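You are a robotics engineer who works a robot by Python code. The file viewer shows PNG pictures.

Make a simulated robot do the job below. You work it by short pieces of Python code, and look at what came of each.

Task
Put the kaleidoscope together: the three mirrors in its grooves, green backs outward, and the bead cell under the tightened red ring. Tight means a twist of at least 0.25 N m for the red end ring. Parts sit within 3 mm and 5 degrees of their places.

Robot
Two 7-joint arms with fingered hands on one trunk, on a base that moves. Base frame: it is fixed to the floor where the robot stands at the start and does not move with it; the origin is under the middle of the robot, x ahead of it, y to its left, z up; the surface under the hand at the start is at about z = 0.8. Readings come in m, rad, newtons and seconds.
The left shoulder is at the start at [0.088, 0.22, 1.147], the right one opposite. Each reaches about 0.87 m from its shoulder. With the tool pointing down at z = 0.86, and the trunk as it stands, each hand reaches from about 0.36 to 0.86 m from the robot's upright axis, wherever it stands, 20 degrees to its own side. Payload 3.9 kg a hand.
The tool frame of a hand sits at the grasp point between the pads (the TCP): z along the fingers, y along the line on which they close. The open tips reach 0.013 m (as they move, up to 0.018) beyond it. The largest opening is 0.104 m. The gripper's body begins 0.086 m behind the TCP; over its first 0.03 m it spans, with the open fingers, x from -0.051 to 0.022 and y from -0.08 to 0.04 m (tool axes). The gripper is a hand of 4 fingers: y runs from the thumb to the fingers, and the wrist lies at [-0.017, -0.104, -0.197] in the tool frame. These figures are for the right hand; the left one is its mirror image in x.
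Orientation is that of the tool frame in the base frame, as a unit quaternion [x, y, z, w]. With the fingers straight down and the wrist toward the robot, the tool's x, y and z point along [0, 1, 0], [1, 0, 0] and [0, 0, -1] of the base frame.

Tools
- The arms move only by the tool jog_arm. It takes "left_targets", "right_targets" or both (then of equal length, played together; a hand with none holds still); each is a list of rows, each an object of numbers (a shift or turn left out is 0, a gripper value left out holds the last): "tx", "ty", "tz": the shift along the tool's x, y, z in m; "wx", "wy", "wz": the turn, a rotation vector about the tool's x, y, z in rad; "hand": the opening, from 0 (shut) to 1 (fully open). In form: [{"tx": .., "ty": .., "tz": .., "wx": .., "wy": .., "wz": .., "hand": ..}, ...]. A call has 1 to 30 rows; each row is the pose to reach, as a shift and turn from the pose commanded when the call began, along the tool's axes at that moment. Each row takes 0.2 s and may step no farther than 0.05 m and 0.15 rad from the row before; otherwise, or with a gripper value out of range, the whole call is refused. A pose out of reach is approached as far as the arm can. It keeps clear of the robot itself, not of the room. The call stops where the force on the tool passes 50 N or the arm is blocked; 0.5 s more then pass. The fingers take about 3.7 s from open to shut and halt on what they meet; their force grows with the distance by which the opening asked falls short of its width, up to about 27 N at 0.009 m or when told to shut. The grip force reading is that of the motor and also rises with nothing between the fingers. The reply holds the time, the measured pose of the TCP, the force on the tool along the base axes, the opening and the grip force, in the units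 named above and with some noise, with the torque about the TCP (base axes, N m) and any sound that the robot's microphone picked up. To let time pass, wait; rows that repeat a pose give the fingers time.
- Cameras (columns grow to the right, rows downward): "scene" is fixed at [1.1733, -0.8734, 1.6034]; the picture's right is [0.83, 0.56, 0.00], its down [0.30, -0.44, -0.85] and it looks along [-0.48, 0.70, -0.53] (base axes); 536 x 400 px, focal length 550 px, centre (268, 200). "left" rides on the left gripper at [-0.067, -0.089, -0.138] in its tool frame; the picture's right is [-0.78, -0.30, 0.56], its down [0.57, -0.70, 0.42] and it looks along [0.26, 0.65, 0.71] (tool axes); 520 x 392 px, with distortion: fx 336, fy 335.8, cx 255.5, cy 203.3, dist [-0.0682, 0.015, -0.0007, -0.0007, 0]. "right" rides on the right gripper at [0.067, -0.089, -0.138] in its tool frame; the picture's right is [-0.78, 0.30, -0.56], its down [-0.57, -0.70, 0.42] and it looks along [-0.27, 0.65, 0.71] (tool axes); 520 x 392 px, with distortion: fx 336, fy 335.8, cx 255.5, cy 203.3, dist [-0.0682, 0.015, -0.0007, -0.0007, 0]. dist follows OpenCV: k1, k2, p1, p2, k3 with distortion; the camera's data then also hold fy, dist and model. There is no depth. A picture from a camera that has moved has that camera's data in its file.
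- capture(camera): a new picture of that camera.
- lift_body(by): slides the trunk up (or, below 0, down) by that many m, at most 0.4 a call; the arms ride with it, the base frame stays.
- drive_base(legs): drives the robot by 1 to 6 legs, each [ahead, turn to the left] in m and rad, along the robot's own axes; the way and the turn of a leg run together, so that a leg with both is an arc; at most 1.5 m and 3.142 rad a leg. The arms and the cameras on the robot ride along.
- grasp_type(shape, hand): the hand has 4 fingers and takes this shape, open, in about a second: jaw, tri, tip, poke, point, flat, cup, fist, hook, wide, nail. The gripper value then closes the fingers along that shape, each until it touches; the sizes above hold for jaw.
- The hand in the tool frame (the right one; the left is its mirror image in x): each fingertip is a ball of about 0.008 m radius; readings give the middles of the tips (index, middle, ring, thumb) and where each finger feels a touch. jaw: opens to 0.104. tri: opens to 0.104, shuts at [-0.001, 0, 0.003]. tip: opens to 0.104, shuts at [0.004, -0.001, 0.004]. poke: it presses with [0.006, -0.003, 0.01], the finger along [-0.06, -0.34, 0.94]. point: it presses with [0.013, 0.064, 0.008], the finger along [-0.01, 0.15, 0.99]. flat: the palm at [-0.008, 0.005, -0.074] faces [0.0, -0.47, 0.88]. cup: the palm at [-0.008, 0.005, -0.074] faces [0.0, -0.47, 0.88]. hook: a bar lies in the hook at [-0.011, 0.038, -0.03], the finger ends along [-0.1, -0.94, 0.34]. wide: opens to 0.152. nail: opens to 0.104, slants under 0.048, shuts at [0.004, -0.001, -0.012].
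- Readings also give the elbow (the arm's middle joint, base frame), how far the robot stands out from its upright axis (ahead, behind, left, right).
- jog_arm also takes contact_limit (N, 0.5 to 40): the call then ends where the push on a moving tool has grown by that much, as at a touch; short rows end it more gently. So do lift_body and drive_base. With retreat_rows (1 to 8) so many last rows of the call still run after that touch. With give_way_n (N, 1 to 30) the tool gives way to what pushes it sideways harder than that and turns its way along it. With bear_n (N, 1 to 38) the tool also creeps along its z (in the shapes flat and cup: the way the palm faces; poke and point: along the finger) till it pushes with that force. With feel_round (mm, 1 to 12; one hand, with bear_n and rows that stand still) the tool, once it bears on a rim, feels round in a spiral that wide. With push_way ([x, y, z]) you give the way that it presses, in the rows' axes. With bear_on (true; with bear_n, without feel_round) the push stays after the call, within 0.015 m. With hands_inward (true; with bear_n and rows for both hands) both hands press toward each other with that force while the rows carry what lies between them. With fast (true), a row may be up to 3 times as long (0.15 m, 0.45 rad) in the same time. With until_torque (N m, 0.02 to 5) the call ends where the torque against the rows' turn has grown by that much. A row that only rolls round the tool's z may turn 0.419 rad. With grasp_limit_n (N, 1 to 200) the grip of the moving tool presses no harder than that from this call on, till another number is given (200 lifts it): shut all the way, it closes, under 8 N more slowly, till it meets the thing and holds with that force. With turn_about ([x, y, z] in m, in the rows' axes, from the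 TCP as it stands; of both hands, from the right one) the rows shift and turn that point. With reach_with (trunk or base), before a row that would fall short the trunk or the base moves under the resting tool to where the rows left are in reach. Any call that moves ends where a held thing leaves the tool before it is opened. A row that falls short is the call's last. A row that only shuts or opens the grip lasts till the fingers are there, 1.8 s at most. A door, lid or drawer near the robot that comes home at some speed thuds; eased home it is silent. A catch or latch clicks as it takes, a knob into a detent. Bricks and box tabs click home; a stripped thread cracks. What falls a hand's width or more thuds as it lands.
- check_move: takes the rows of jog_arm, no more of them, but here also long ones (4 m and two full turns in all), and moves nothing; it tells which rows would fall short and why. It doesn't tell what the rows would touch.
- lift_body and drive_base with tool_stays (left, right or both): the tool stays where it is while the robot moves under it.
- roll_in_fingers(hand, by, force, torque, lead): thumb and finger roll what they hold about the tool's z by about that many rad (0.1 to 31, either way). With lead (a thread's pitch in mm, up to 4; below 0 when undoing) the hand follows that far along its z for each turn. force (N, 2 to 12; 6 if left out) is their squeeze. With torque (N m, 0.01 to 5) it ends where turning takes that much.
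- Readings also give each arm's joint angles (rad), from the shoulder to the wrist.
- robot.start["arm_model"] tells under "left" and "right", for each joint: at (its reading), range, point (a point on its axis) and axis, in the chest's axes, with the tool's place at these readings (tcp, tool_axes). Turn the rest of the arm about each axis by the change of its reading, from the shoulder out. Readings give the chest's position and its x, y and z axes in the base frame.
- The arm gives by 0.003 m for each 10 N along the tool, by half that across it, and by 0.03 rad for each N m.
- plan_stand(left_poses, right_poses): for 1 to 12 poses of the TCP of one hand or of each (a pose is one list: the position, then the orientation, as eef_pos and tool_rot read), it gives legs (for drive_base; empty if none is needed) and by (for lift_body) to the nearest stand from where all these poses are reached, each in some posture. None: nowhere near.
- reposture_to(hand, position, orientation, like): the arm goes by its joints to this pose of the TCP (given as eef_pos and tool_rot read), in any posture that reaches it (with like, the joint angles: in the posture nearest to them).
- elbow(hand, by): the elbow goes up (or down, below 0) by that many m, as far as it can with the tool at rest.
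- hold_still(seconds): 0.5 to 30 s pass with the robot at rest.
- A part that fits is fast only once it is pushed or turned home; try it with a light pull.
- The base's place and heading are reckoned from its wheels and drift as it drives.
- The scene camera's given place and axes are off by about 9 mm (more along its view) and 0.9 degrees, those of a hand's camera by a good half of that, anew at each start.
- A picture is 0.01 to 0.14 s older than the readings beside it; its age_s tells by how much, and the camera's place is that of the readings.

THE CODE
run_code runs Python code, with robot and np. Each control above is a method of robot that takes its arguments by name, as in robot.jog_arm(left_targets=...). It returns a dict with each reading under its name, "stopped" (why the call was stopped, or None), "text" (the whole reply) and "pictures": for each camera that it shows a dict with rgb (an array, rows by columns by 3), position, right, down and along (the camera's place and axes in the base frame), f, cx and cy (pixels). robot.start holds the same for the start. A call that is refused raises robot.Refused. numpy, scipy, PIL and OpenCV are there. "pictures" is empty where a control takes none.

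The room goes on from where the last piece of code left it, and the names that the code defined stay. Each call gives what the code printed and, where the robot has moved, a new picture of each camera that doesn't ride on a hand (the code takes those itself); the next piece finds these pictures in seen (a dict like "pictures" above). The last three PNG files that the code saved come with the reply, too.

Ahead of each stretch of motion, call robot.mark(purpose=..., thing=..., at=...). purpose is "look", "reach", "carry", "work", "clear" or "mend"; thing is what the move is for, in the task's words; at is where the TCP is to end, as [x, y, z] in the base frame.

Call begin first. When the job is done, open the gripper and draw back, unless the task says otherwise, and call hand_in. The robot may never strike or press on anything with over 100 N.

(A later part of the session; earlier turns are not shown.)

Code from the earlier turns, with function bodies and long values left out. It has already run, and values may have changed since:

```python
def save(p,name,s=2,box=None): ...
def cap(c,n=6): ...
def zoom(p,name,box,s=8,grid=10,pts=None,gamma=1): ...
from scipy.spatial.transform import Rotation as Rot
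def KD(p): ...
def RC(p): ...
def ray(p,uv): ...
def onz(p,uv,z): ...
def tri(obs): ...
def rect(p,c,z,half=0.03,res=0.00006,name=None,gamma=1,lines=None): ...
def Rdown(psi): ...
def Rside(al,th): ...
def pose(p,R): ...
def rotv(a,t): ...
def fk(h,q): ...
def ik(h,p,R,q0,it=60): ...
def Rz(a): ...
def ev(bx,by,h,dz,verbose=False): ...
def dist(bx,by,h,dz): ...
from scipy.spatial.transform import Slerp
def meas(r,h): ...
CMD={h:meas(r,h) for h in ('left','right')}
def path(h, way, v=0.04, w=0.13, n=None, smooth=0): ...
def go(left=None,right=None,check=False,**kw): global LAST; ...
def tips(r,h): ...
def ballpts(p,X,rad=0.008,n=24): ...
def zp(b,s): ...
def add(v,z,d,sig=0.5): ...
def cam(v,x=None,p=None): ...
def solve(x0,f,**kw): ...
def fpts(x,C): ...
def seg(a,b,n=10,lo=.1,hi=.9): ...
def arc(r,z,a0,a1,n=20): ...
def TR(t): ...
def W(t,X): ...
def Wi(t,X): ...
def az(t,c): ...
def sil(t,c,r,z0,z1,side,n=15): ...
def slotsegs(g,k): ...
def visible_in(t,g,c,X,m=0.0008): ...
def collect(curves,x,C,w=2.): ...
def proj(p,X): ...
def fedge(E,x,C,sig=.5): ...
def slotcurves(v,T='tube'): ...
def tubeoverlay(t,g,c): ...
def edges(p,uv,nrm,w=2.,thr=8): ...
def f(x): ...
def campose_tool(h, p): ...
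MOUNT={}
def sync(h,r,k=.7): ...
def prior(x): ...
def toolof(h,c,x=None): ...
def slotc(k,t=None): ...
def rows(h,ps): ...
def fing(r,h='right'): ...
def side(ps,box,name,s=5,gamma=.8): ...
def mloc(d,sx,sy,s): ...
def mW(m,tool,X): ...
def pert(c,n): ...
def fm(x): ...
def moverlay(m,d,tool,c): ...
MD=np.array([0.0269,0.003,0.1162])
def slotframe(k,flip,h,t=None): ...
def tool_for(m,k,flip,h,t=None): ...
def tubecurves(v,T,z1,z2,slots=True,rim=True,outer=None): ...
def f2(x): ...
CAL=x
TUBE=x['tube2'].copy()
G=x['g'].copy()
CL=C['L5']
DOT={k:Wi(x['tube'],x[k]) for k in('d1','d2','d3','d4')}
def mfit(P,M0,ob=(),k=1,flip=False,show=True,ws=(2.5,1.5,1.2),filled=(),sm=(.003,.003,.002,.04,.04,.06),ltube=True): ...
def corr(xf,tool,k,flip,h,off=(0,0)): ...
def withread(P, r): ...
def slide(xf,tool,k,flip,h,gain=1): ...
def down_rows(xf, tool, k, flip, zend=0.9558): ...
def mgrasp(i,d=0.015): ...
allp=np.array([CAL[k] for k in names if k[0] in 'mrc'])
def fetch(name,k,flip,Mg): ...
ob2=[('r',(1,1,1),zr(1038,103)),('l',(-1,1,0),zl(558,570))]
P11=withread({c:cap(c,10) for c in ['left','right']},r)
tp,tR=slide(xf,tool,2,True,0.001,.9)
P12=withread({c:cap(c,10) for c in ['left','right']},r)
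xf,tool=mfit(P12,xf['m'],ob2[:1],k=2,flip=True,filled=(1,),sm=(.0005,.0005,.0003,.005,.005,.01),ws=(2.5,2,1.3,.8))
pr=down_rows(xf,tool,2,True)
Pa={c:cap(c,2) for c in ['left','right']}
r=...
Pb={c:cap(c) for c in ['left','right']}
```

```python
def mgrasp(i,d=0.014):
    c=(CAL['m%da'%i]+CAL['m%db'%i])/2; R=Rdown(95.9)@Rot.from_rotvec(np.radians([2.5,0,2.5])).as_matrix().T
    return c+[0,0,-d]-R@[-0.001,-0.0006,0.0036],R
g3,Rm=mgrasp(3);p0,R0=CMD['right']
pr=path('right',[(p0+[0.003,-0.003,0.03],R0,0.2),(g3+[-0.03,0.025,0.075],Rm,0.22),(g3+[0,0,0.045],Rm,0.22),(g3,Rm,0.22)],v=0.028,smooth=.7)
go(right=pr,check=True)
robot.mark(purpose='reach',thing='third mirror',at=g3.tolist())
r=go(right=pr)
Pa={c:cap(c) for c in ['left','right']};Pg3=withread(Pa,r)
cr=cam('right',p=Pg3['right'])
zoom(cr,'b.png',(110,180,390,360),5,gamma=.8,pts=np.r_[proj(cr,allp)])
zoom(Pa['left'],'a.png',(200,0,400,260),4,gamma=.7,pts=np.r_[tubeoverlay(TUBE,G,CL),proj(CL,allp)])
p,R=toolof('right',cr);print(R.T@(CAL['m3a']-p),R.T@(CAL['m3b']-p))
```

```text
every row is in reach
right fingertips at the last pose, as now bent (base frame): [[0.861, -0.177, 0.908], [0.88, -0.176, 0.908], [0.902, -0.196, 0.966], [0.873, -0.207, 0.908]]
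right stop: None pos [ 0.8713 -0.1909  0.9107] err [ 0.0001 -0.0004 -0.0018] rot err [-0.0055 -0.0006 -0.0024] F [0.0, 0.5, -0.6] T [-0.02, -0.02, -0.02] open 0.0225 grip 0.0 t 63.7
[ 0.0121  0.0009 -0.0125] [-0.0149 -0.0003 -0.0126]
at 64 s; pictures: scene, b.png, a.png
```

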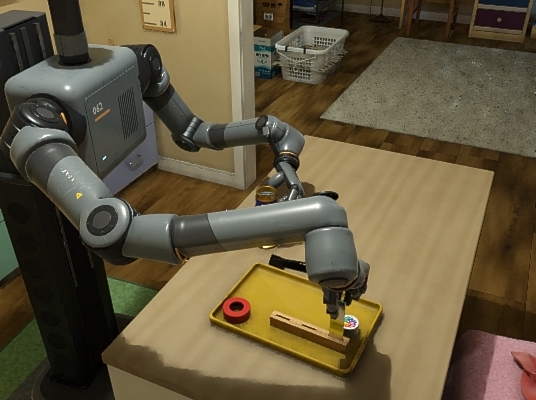

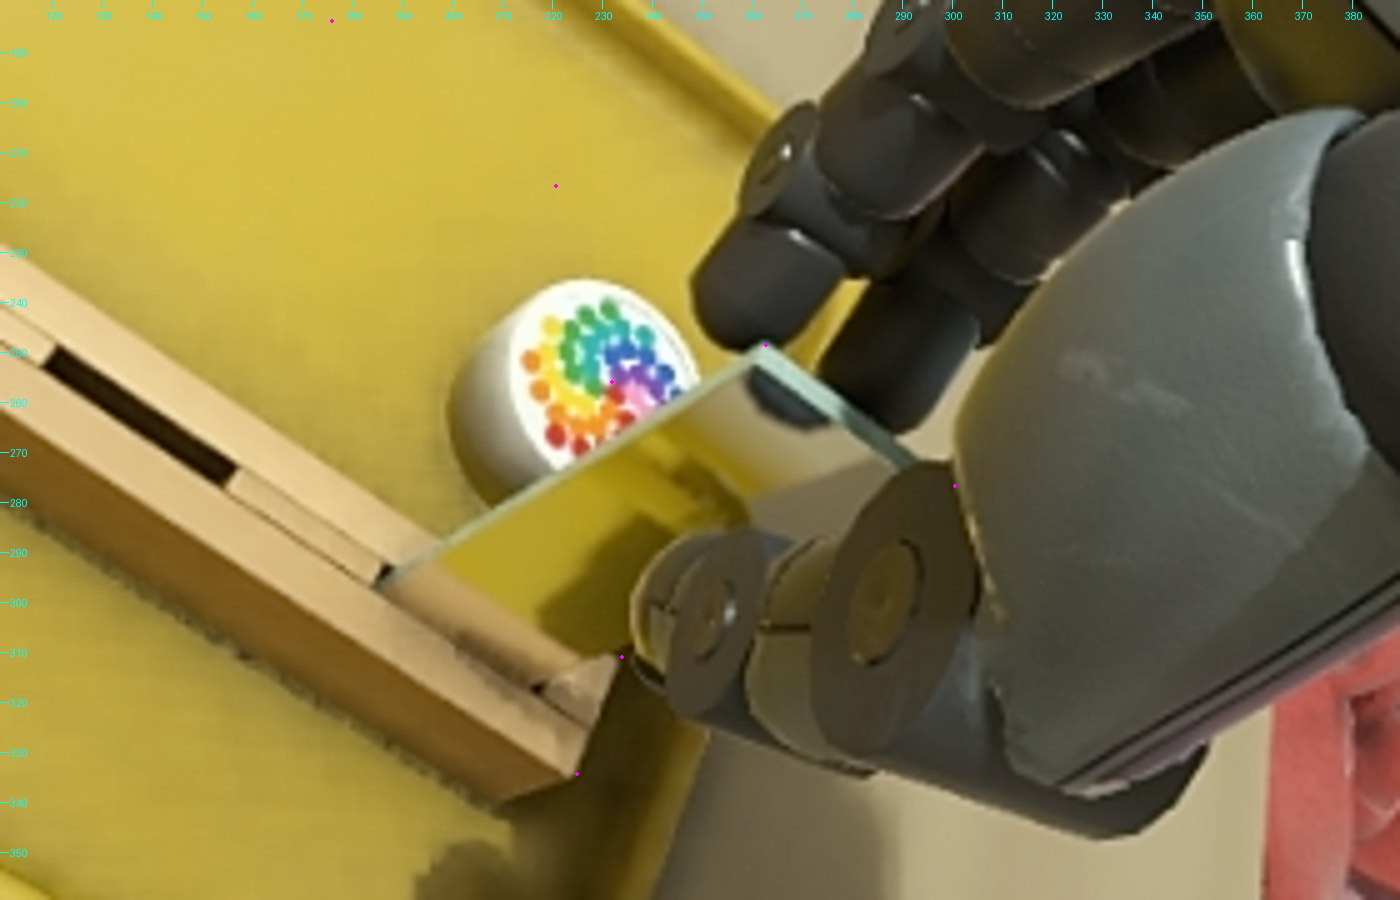

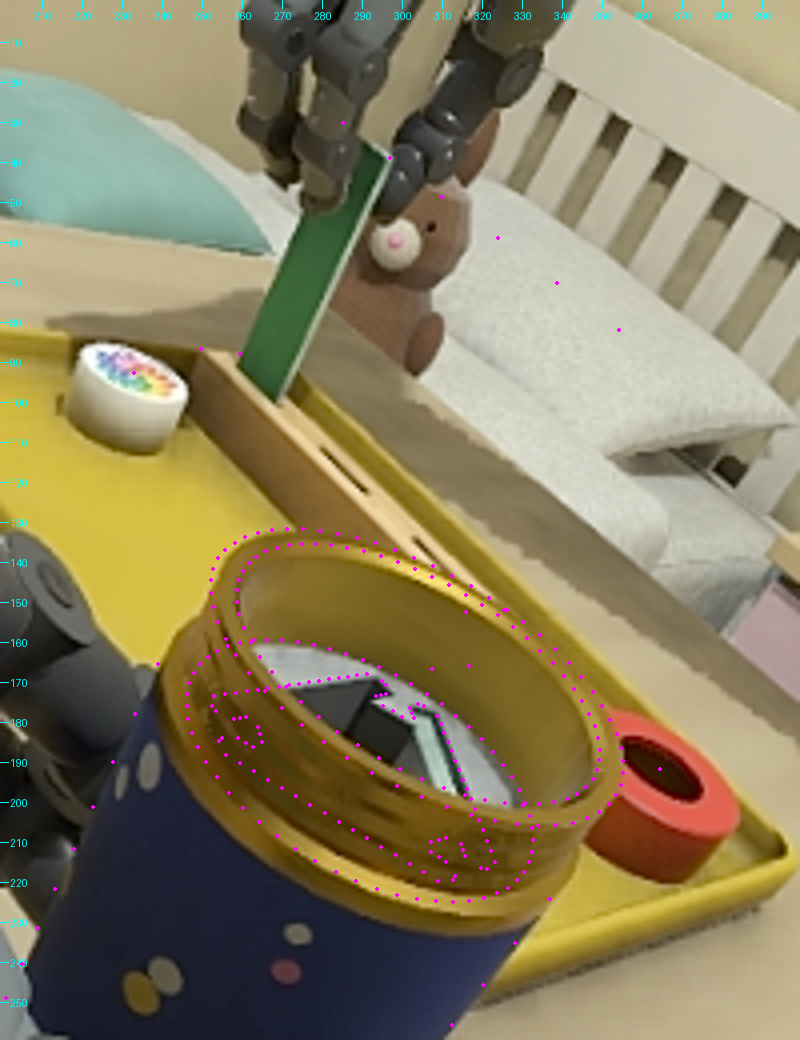

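```python
def blob(p,uv,r=7):
    a=p['rgb'].astype(float)[...,0]; x0,y0=np.round(uv).astype(int); Y,X=np.mgrid[y0-r:y0+r+1,x0-r:x0+r+1]; w=a[Y,X]; bg=np.percentile(w,25); w=np.clip((w-bg)/(np.percentile(w,95)-bg)-.15,0,.7); return np.array([(w*X).sum(),(w*Y).sum()])/w.sum()
DB={k:blob(CL,proj(CL,W(CAL['tube2'],DOT[k])),6)-proj(CL,W(CAL['tube2'],DOT[k])) for k in('d3','d4')}
def tfit(pl_,filled=(),slots=True):
    c={'l':dict(CL,rgb=pl_['rgb'])};x=dict(t=TUBE.copy())
    cu=tubecurves('l','t',None,(-.06,-.008),slots=False,outer=(100,260))+([q for j,q in enumerate(slotcurves('l','t')) if j//6 not in filled or j%6==5] if slots else [])
    ds={k:blob(c['l'],proj(CL,W(TUBE,DOT[k])),6)-DB[k] for k in DB}
    for w in(2.5,1.3):
        EE=collect(cu,dict(x,g=G),c,w)
        x,sd,s=solve(x,lambda x:np.concatenate([(x['t']-TUBE)/[.001,.001,.0001,.003,.003,.01]]+fedge(EE,dict(x,g=G),c)+[(proj(CL,W(x['t'],DOT[k]))-u)/.2 for k,u in ds.items()]),loss='soft_l1')
    print('dtube',(x['t']-TUBE)*1e3,s.cost); return x['t']
TUBE=tfit(Pa['left'],(1,2))
Mg=np.r_[-0.0012,-0.0062,0.1035,np.radians([3,-0.3,3])]
tp,tR=tool_for(Mg,0,False,0.022);p0,R0=CMD['right'];Rmid=Slerp([0,1],Rot.from_matrix([R0,tR]))(0.5).as_matrix();mid=(p0+tp)/2; mid[2]=1.06
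go(right=path('right',[(p0+[0,0,0.068],R0),(mid,Rmid),(tp+[0.017,-0.015,0.014],tR),(tp,tR),(tp-[0,0,.1],tR)],v=0.03),check=True)
print(CL['position'],tp-[0,0,.1]+tR@MOUNT['right'][0])
```

```text
dtube [-0.3981 -0.0282 -0.1988  1.1367  2.8003  0.7742] 27.124410973966
every row is in reach
right fingertips at the last pose, as now bent (base frame): [[0.601, 0.031, 0.949], [0.605, 0.012, 0.949], [0.581, -0.013, 1.006], [0.565, 0.015, 0.948]]
[0.4938 0.1154 1.0045] [0.476  0.0635 1.0869]
at 64 s; pictures: scene
```

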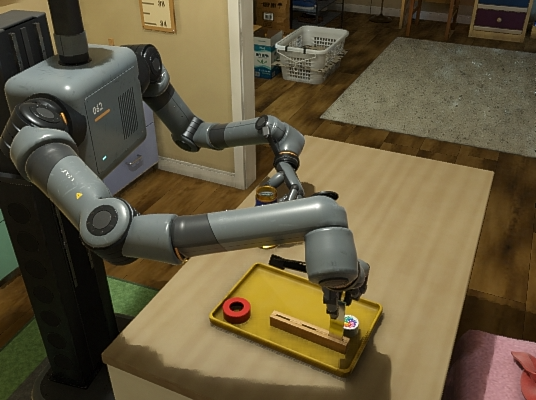

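```python
TUBE=tfit(Pa['left'],(1,2));TUBE=tfit(Pa['left'],(1,2));print(TUBE)
r=fetch('third mirror',0,False,Mg);R7=r
P7=withread({c:cap(c,10) for c in ['left','right']},r)
cl=dict(CL,rgb=P7['left']['rgb']);cr=cam('right',p=P7['right']);tool=toolof('right',cr)
zoom(cr,'a.png',(130,225,290,355),8,gamma=.7,pts=np.r_[moverlay(Mg,MD,tool,cr),tubeoverlay(TUBE,G,cr)[:87]])
zoom(cl,'b.png',(230,20,400,220),6,gamma=.7,pts=moverlay(Mg,MD,tool,cl))
```

```text
dtube [-0.0171  0.0349 -0.0209  0.0264  1.1178 -1.0051] 19.98512648210174
dtube [ 0.0112 -0.0021 -0.0203  0.3044  0.6231  0.1599] 21.890405160251547
[0.572  0.0168 0.9278 0.0025 0.0038 0.1609]
right stop: None pos [ 0.8714 -0.1911  0.9109] err [ 0.0002 -0.0006 -0.0016] rot err [-0.0055 -0.0006 -0.0024] F [-0.7, -0.4, 0.0] T [0.01, 0.0, 0.06] open 0.0006 grip 15.0 t 65.6
[[0.0064, 0.006, 0.0038], [-0.0109, 0.0052, 0.0032], [-0.0304, -0.0067, -0.0599], [-0.0005, -0.0088, 0.002]] [[0.0069, 0.001, 0.0026], [-0.0106, 0.0002, 0.0026], None, [-0.0011, -0.0025, 0.0016]] [0.28, 0.02, 0.13] []
right stop: None pos [ 0.872  -0.1936  0.9493] err [ 0.0008 -0.0031 -0.0012] rot err [-0.0055 -0.0006 -0.0024] F [0.0, 1.6, 0.0] T [-0.01, -0.02, 0.01] open 0.0002 grip 14.8 t 67.9
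[[0.0064, 0.006, 0.0038], [-0.0118, 0.0053, 0.0029], [-0.0306, -0.0053, -0.0639], [-0.0001, -0.0082, 0.002]] [[0.0072, 0.0007, 0.0034], [-0.0109, -0.0001, 0.0033], None, [-0.0005, -0.0034, 0.0033]] None []
right stop: None pos [0.5838 0.0199 1.0519] err [-0.0001  0.0007 -0.0016] rot err [-0.005  -0.0018 -0.0008] F [0.4, -0.3, 0.2] T [0.02, -0.01, 0.01] open 0.0003 grip 14.7 t 71.8
[[0.0064, 0.006, 0.0038], [-0.0118, 0.0053, 0.0029], [-0.0306, -0.0053, -0.0639], [-0.0001, -0.0082, 0.002]] [[0.0065, 0.0012, 0.003], [-0.0106, -0.0003, 0.0026], None, [-0.0002, -0.0035, 0.0034]] None []
at 72 s; pictures: scene, a.png, b.png
```

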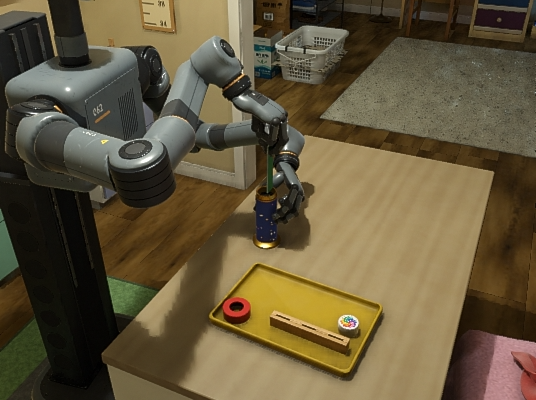

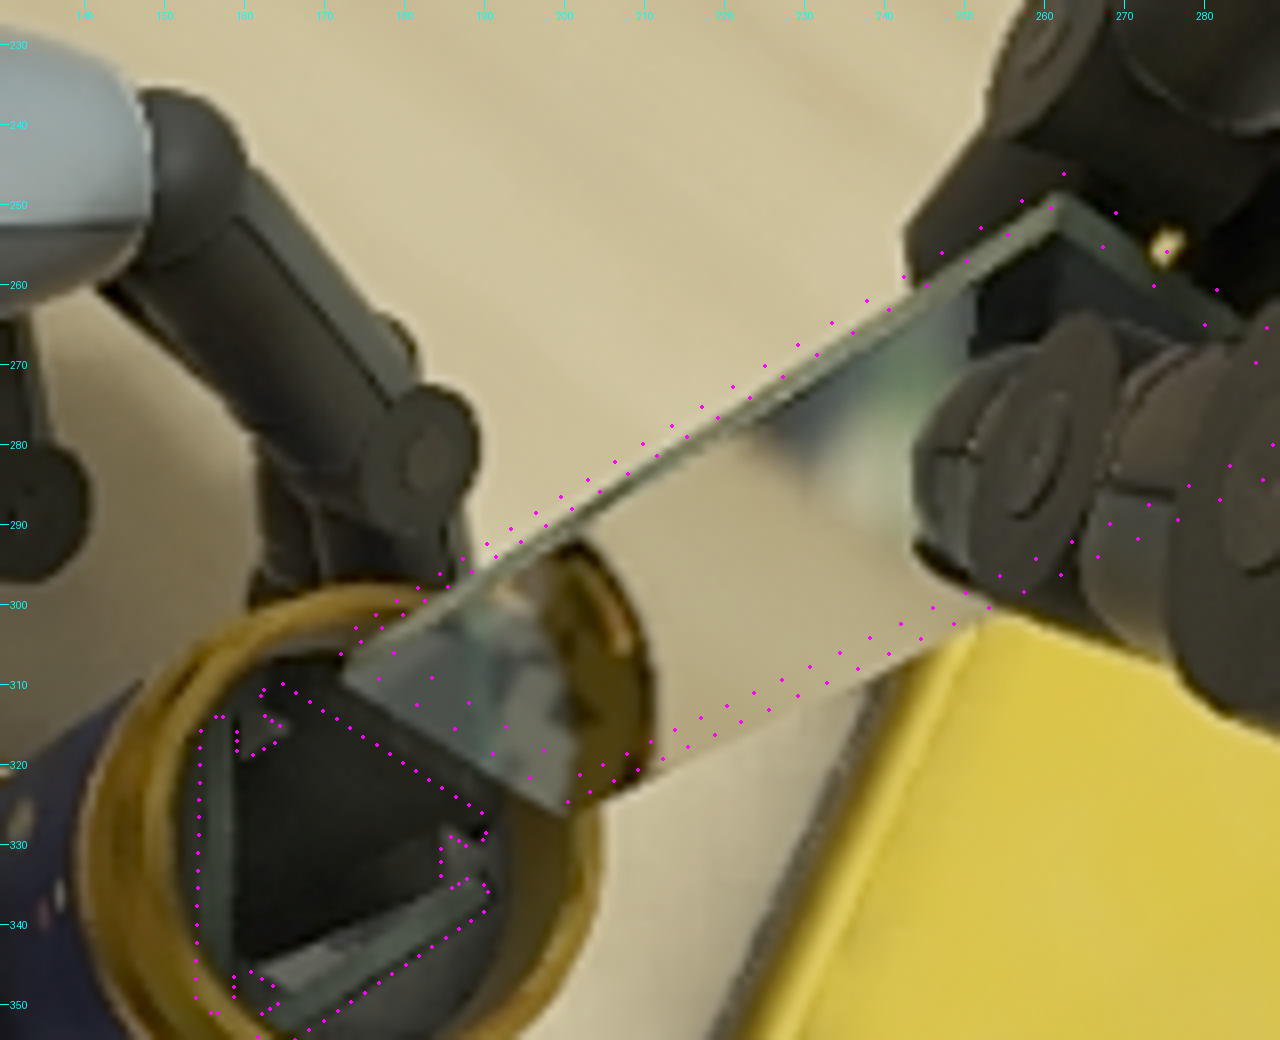

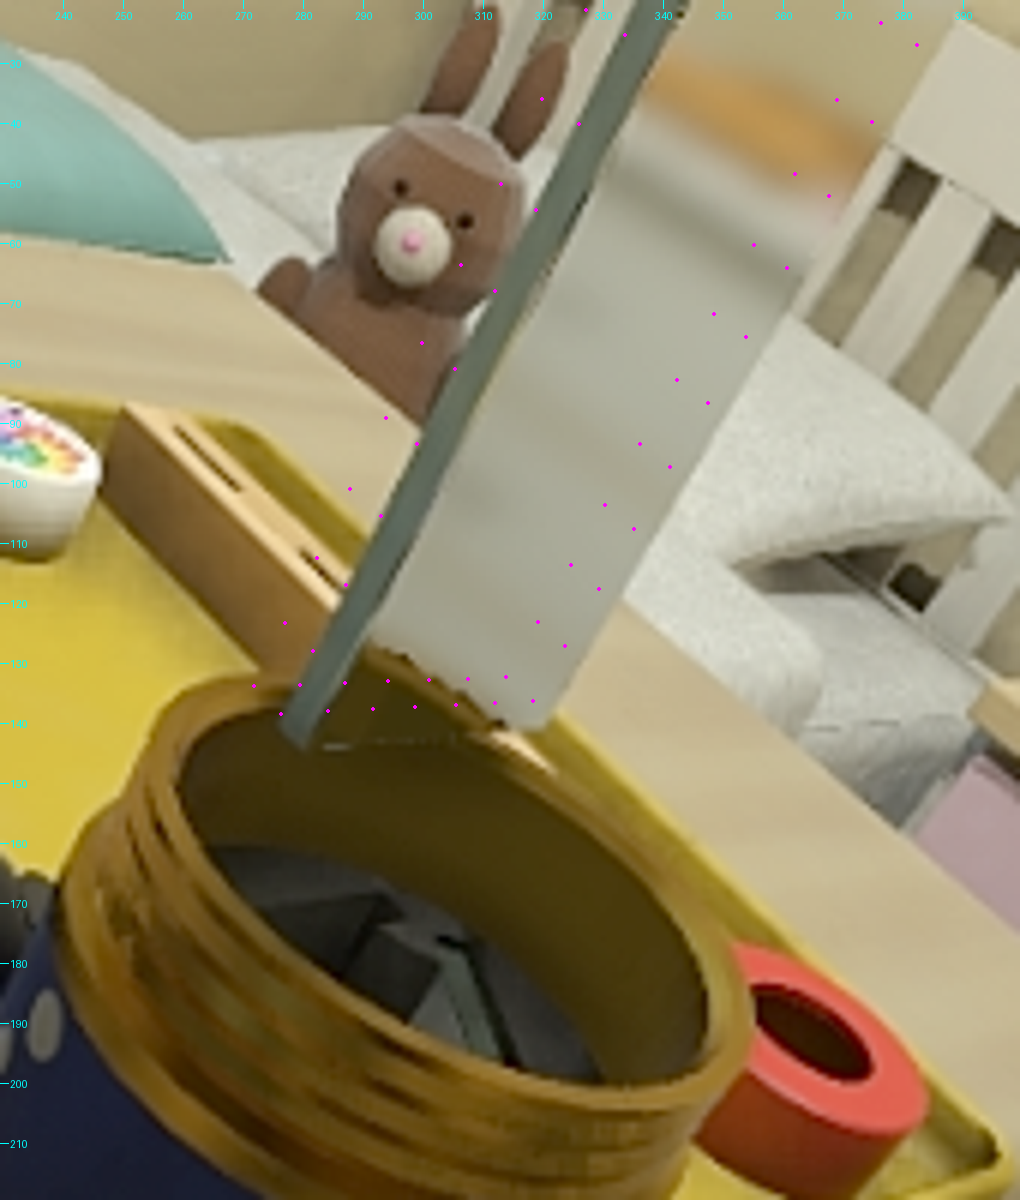

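```python
TUBE[3:5]=[0.0015,0.002]
zr=zp((130,225),8);zl=zp((230,20),6)
ob=[('r',(1,1,1),zr(1059,192)),('r',(1,-1,0),zr(340,680)),('r',(-1,-1,0),zr(566,818)),('l',(1,1,0),zl(280,728)),('l',(1,-1,0),zl(304,752)),('l',(-1,-1,0),zl(541,730))]
x7,t7=mfit(P7,Mg,ob,k=0,flip=False,filled=(1,2),ws=(2.5,2,1.3,.8))
```

```text
cost 24.9/260 m [ -2.2792  -7.732  104.6136] [ 3.5777 -0.3434  1.0061] n [-0.1938 -0.5708 -0.7482  0.838  -0.5935 -0.243 ] dtube [ 0.2775 -0.1101  0.1304 -0.0958 -0.0948  0.3049]
bottom in slot frame (along,across,down) mm [ -1.11    -1.6869 -19.2078] angles [ 0.4815 -0.2723 -1.9328] sd [0.193  0.1992 0.4934] [0.1276 0.1269 0.1838]
at 72 s; pictures: a.png, b.png
```

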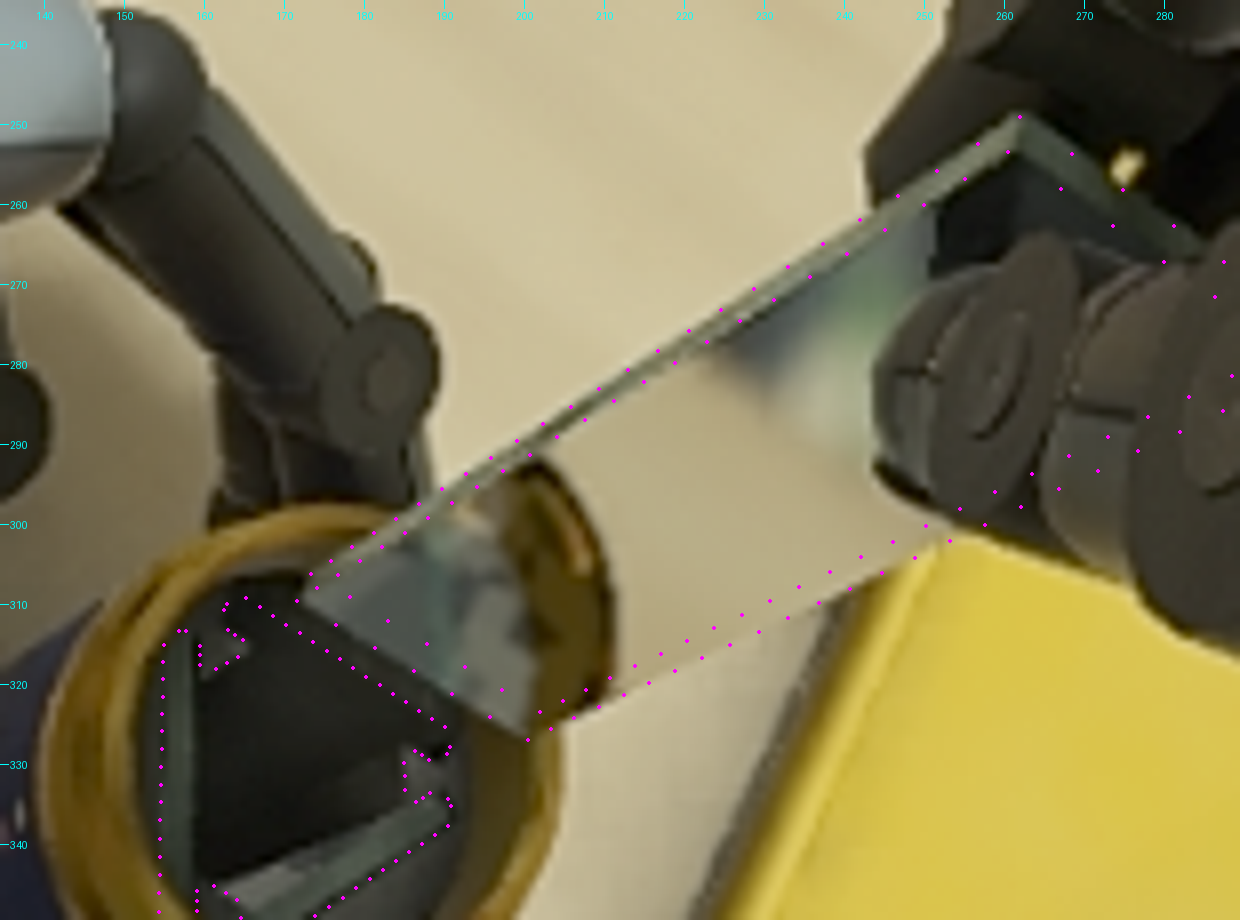

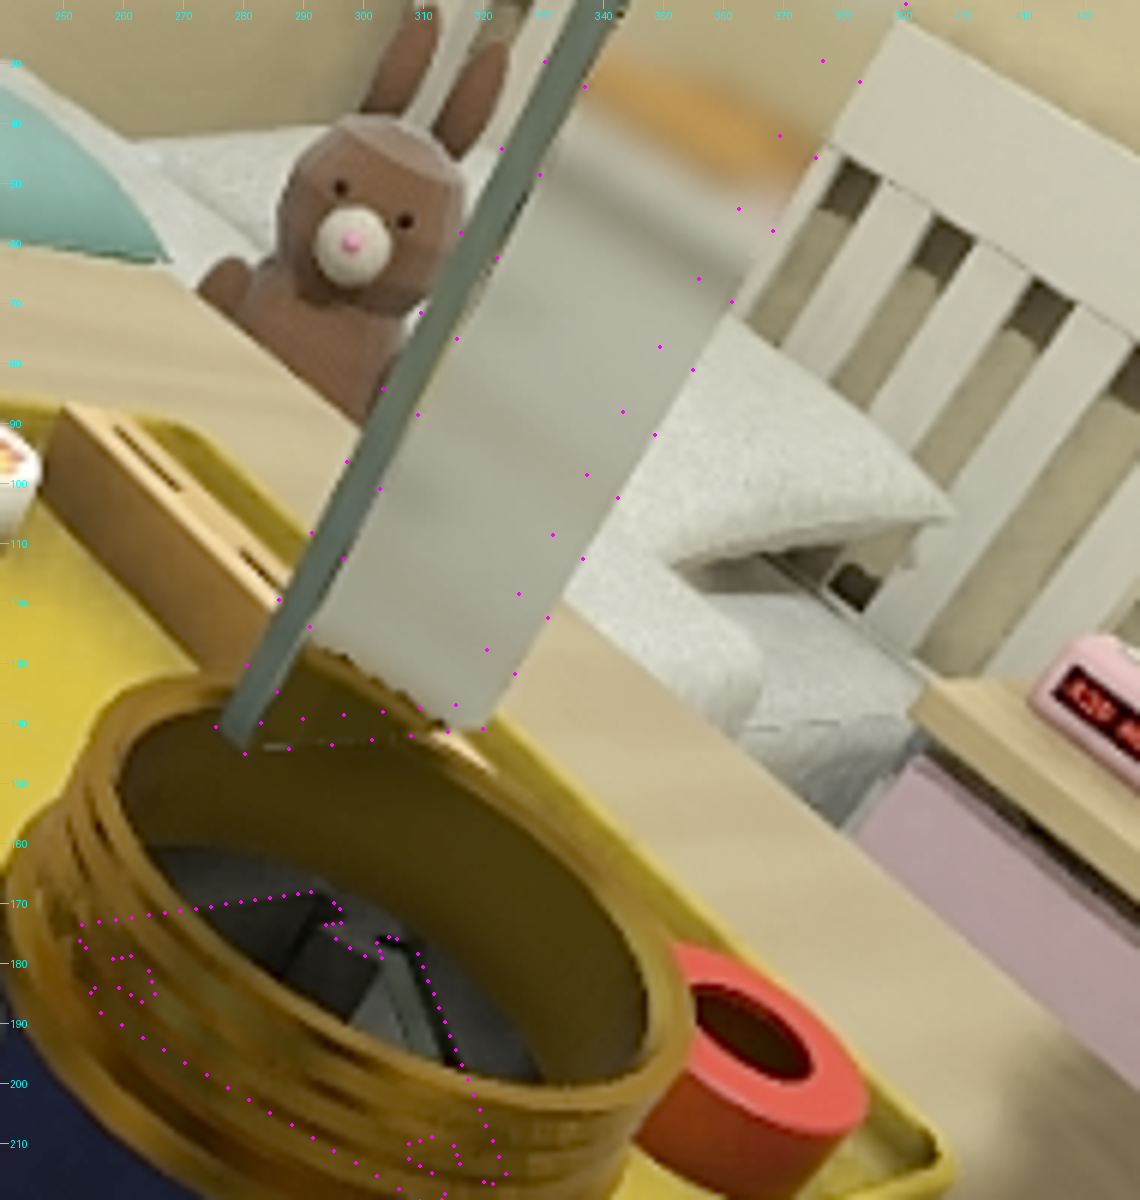

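```python
TUBE=x7['t'].copy()
tp,tR=corr(x7,t7,0,False,0.0032)
r=go(right=[(tp+[0,0,d],tR,0.) for d in(.012,.008,.004,0)],contact_limit=3);fing(r)
P8=withread({c:cap(c,10) for c in ['left','right']},r)
def look3(P,M0,sm=(.001,.001,.0003,.01,.01,.01),extra=[]):
    xf,tool=mfit(P,M0,ob[:1]+extra,k=0,flip=False,filled=(1,2),sm=sm,ws=(2.5,2,1.3,.8))
    zoom(P['left'],'b.png',(250,115,350,200),12,gamma=.5,pts=np.r_[moverlay(xf['m'],MD,tool,CL),tubeoverlay(xf['t'],G,CL)[:87]]); return xf,tool
xf,tool=look3(P8,x7['m'])
```

```text
right stop: None pos [0.5846 0.0214 1.0363] err [-0.0001  0.0015 -0.0012] rot err [-0.0039 -0.0018  0.0046] F [0.2, -0.2, -0.4] T [-0.01, 0.0, 0.0] open 0.0004 grip 14.7 t 73.1
[[0.0066, 0.0063, 0.0027], [-0.0118, 0.0053, 0.0029], [-0.0307, -0.0048, -0.0637], [-0.0002, -0.009, 0.0019]] [[0.0073, 0.0003, 0.0038], [-0.0103, -0.0001, 0.0033], None, [0.0008, -0.003, 0.0034]] None []
cost 20.6/225 m [ -1.2832  -7.9192 104.5536] [3.6626 0.1002 0.8492] n [ 0.037  -0.9506 -0.1605  0.1354 -0.5135 -0.0189] dtube [-0.2065  0.0597  0.0282  0.1254 -0.7546 -0.2343]
bottom in slot frame (along,across,down) mm [ 0.9985  0.5339 -3.8234] angles [ 0.2473  0.4482 -0.4586] sd [0.1668 0.1454 0.2496] [0.1259 0.1296 0.1868]
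at 73 s; pictures: scene, a.png, b.png
```

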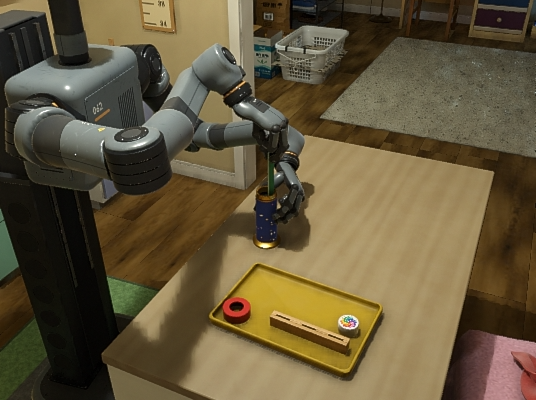

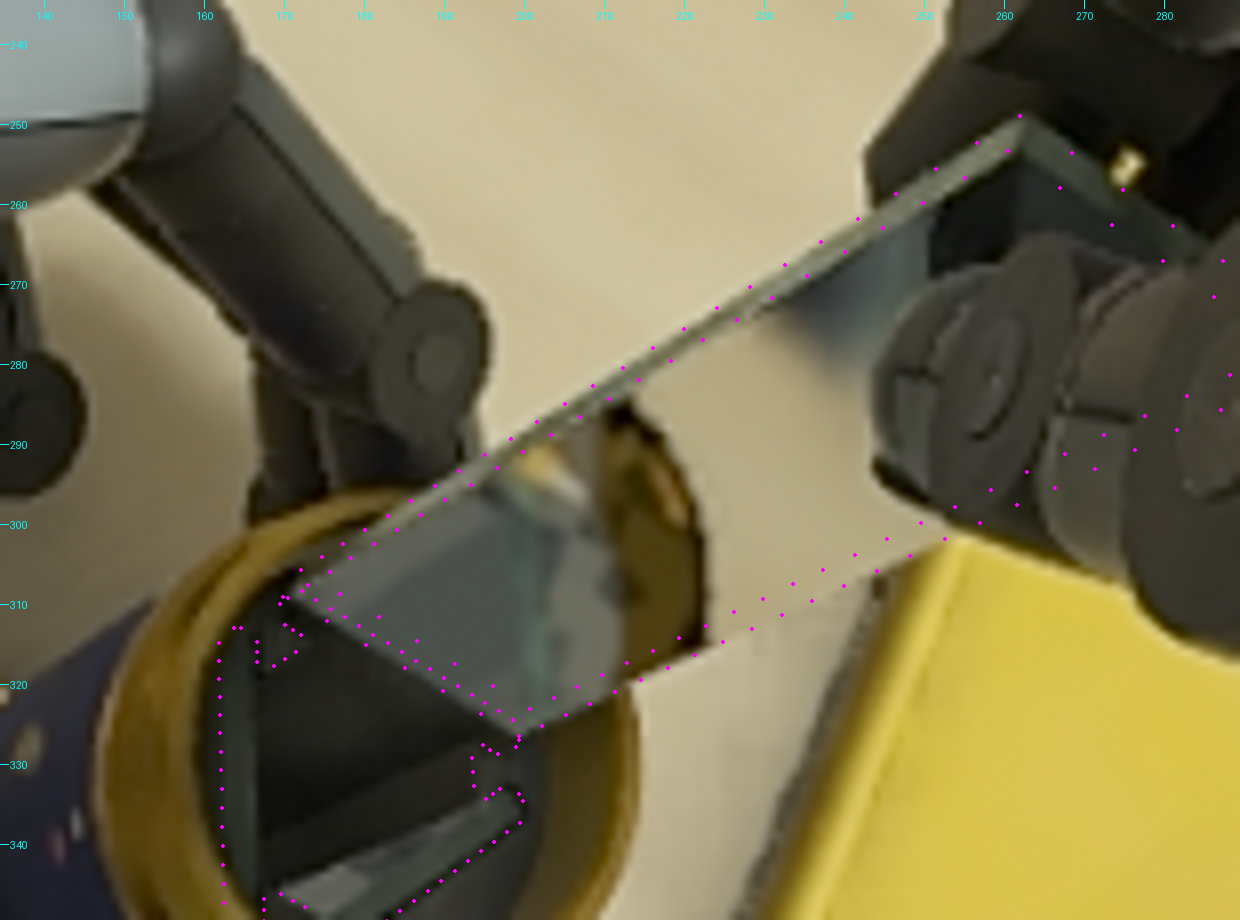

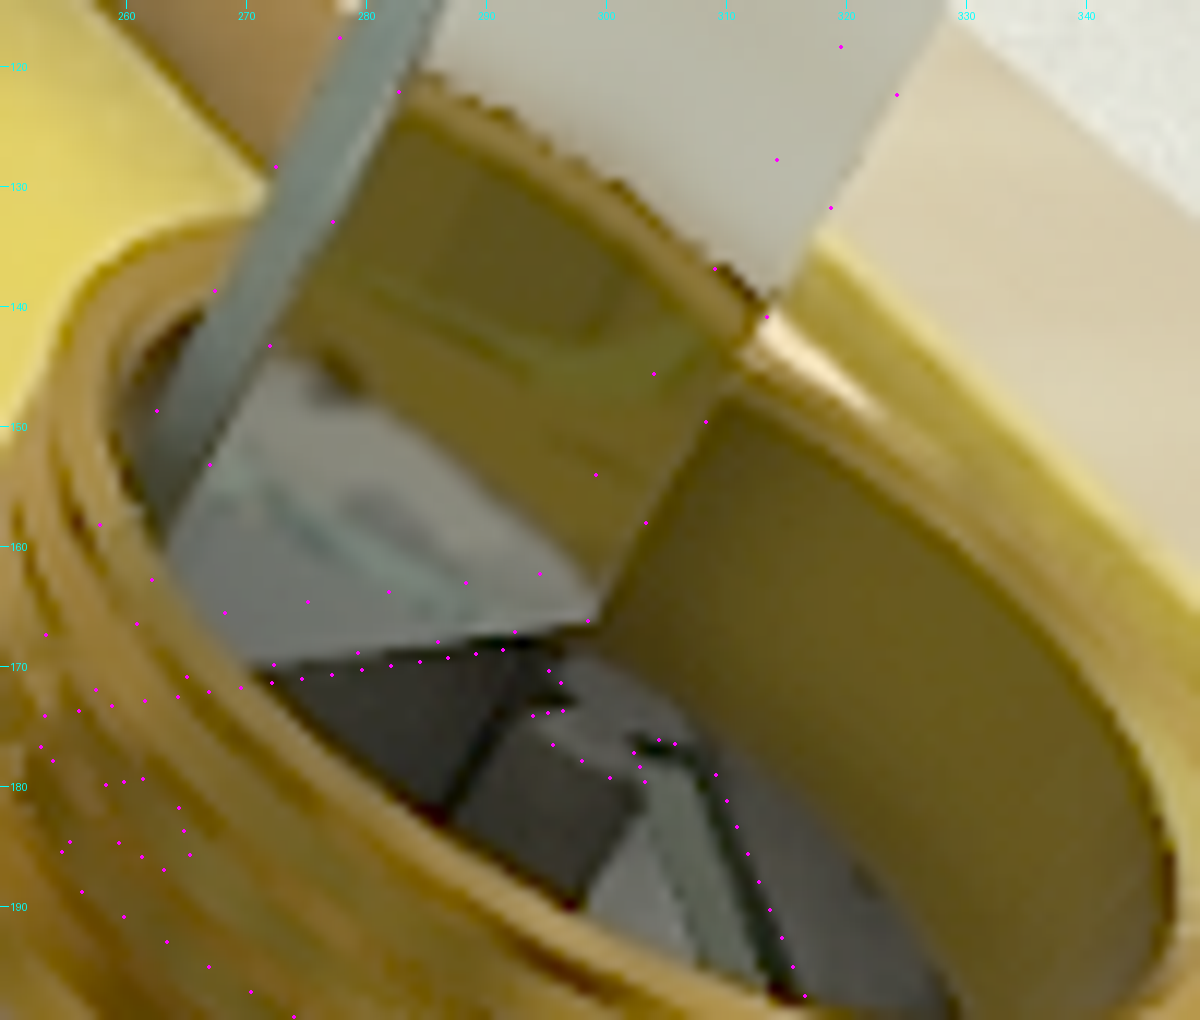

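```python
tp,tR=slide(xf,tool,0,False,0.0013,.8)
r=go(right=[(tp,tR,0.)],contact_limit=2);fing(r)
P9=withread({c:cap(c,10) for c in ['left','right']},r)
xf,tool=look3(P9,xf['m'])
```

```text
right stop: None pos [0.5854 0.0193 1.034 ] err [ 0.001   0.0002 -0.001 ] rot err [-0.0039 -0.0018  0.0046] F [-0.4, 0.1, -0.1] T [0.0, 0.02, 0.0] open 0.0004 grip 14.8 t 73.8
[[0.0066, 0.0063, 0.0027], [-0.0118, 0.0053, 0.0029], [-0.0307, -0.0048, -0.0637], [-0.0002, -0.009, 0.0019]] [[0.0072, 0.0, 0.0027], [-0.0108, -0.0001, 0.003], None, [0.0004, -0.0032, 0.0034]] None []
cost 18.8/216 m [ -1.2658  -7.9209 104.4391] [3.6488 0.068  0.9311] n [-0.2608  0.0393 -0.1292  0.7181 -0.2893 -0.0344] dtube [-0.1833 -0.0359  0.0259 -0.5309 -1.3239 -0.0374]
bottom in slot frame (along,across,down) mm [-0.3066  0.5974 -1.5436] angles [ 0.2148  0.4554 -0.2664] sd [0.1648 0.1458 0.2615] [0.1236 0.1267 0.1869]
at 74 s; pictures: scene, a.png, b.png
```

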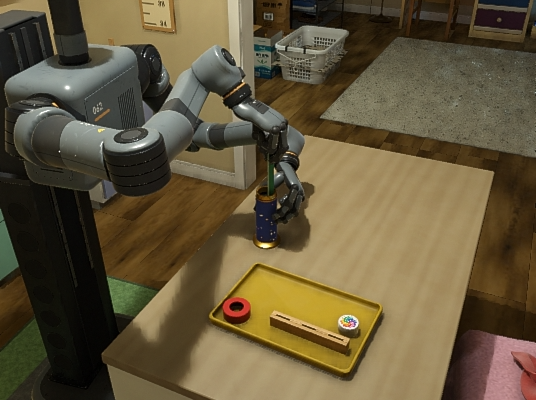

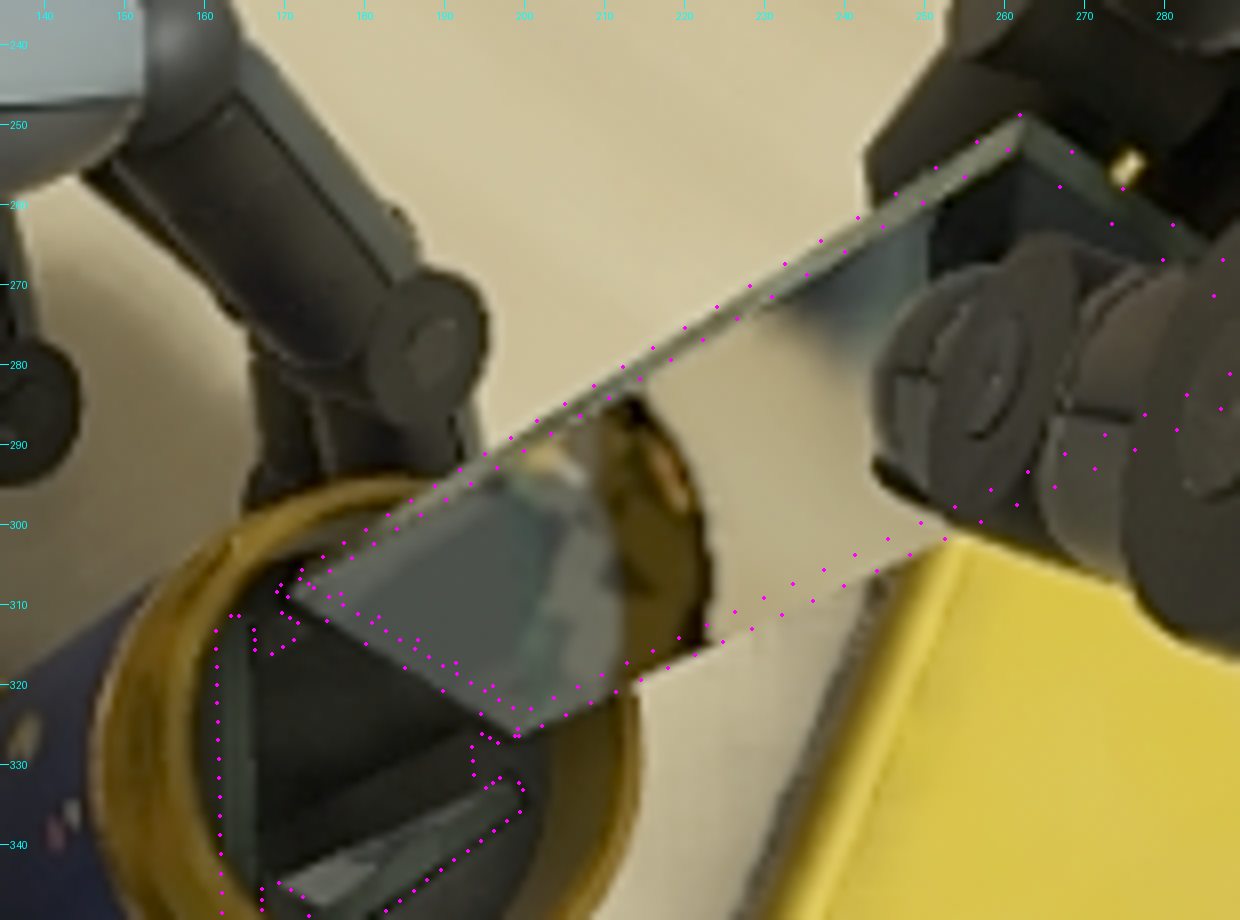

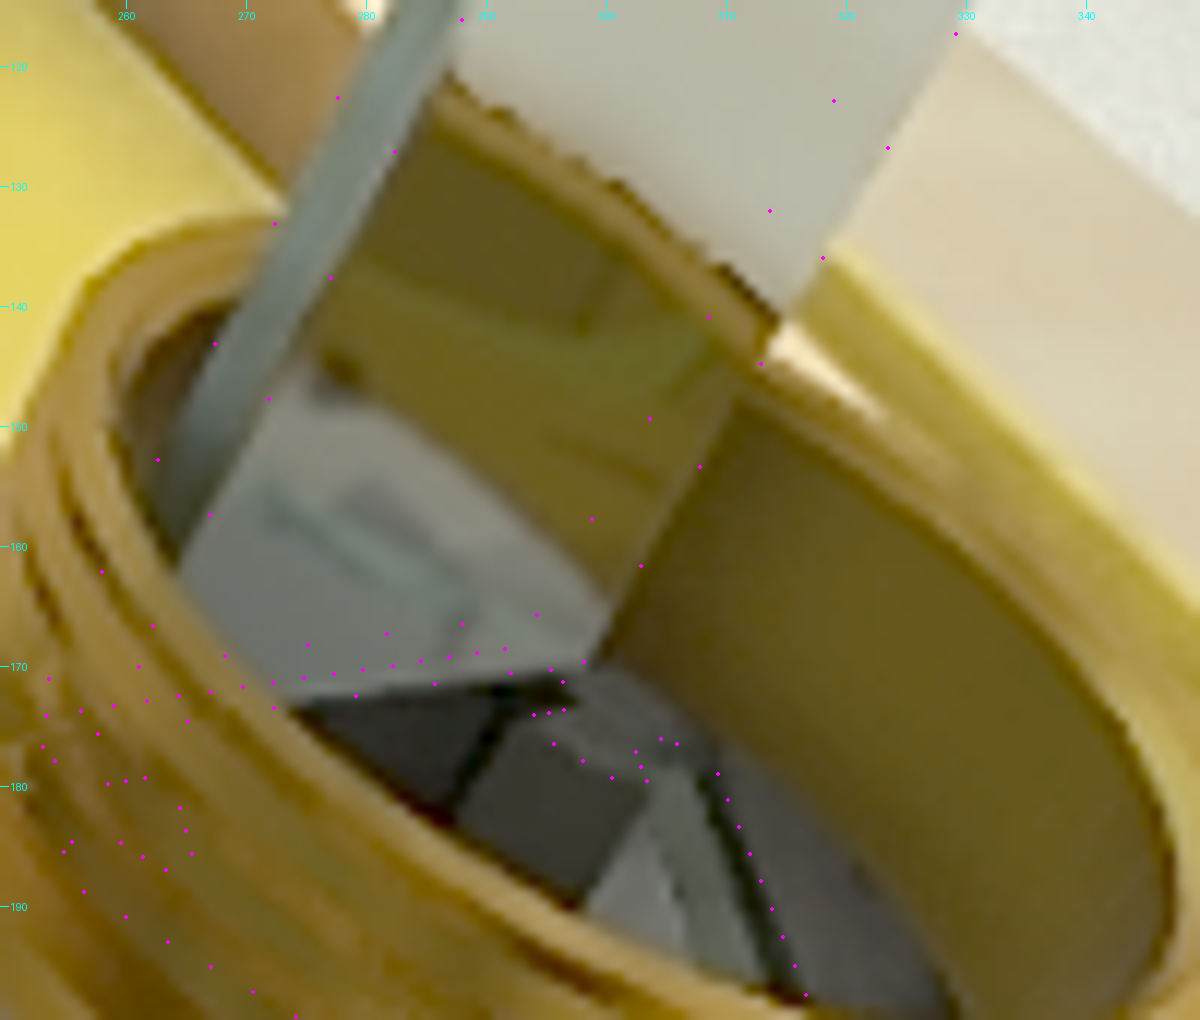

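```python
tp,tR=slide(xf,tool,0,False,0.0012,1.)
r=go(right=[(tp-[0,0,d],tR,0.) for d in(0,.0007,.0018,.0032,.005,.008)],contact_limit=2);fing(r)
P10=withread({c:cap(c,10) for c in ['left','right']},r)
xf,tool=look3(P10,xf['m'])
```

```text
right stop: None pos [0.5845 0.0184 1.0259] err [ 0.0007 -0.0009 -0.0007] rot err [-0.0039 -0.0018  0.0046] F [-0.4, 0.5, -0.7] T [0.02, 0.01, 0.04] open 0.0004 grip 14.9 t 75.5
[[0.0066, 0.0063, 0.0027], [-0.0118, 0.0053, 0.0029], [-0.0307, -0.0048, -0.0637], [-0.0002, -0.009, 0.0019]] [[0.0076, -0.0006, 0.0032], [-0.0112, 0.0004, 0.0039], None, [0.0004, -0.0026, 0.0034]] None []
cost 15.9/181 m [ -0.8744  -7.754  104.4026] [3.5484 0.2553 0.8371] n [-0.1658  0.7719 -0.2607  0.9002 -0.0129  0.2467] dtube [-0.0164 -0.0034  0.0476 -0.6139 -2.4954  0.0332]
bottom in slot frame (along,across,down) mm [-0.0931 -0.5121  6.8939] angles [ 0.2201  0.6585 -0.4364] sd [0.2823 0.3121 0.2853] [0.1968 0.1966 0.21  ]
at 76 s; pictures: scene, a.png, b.png
```

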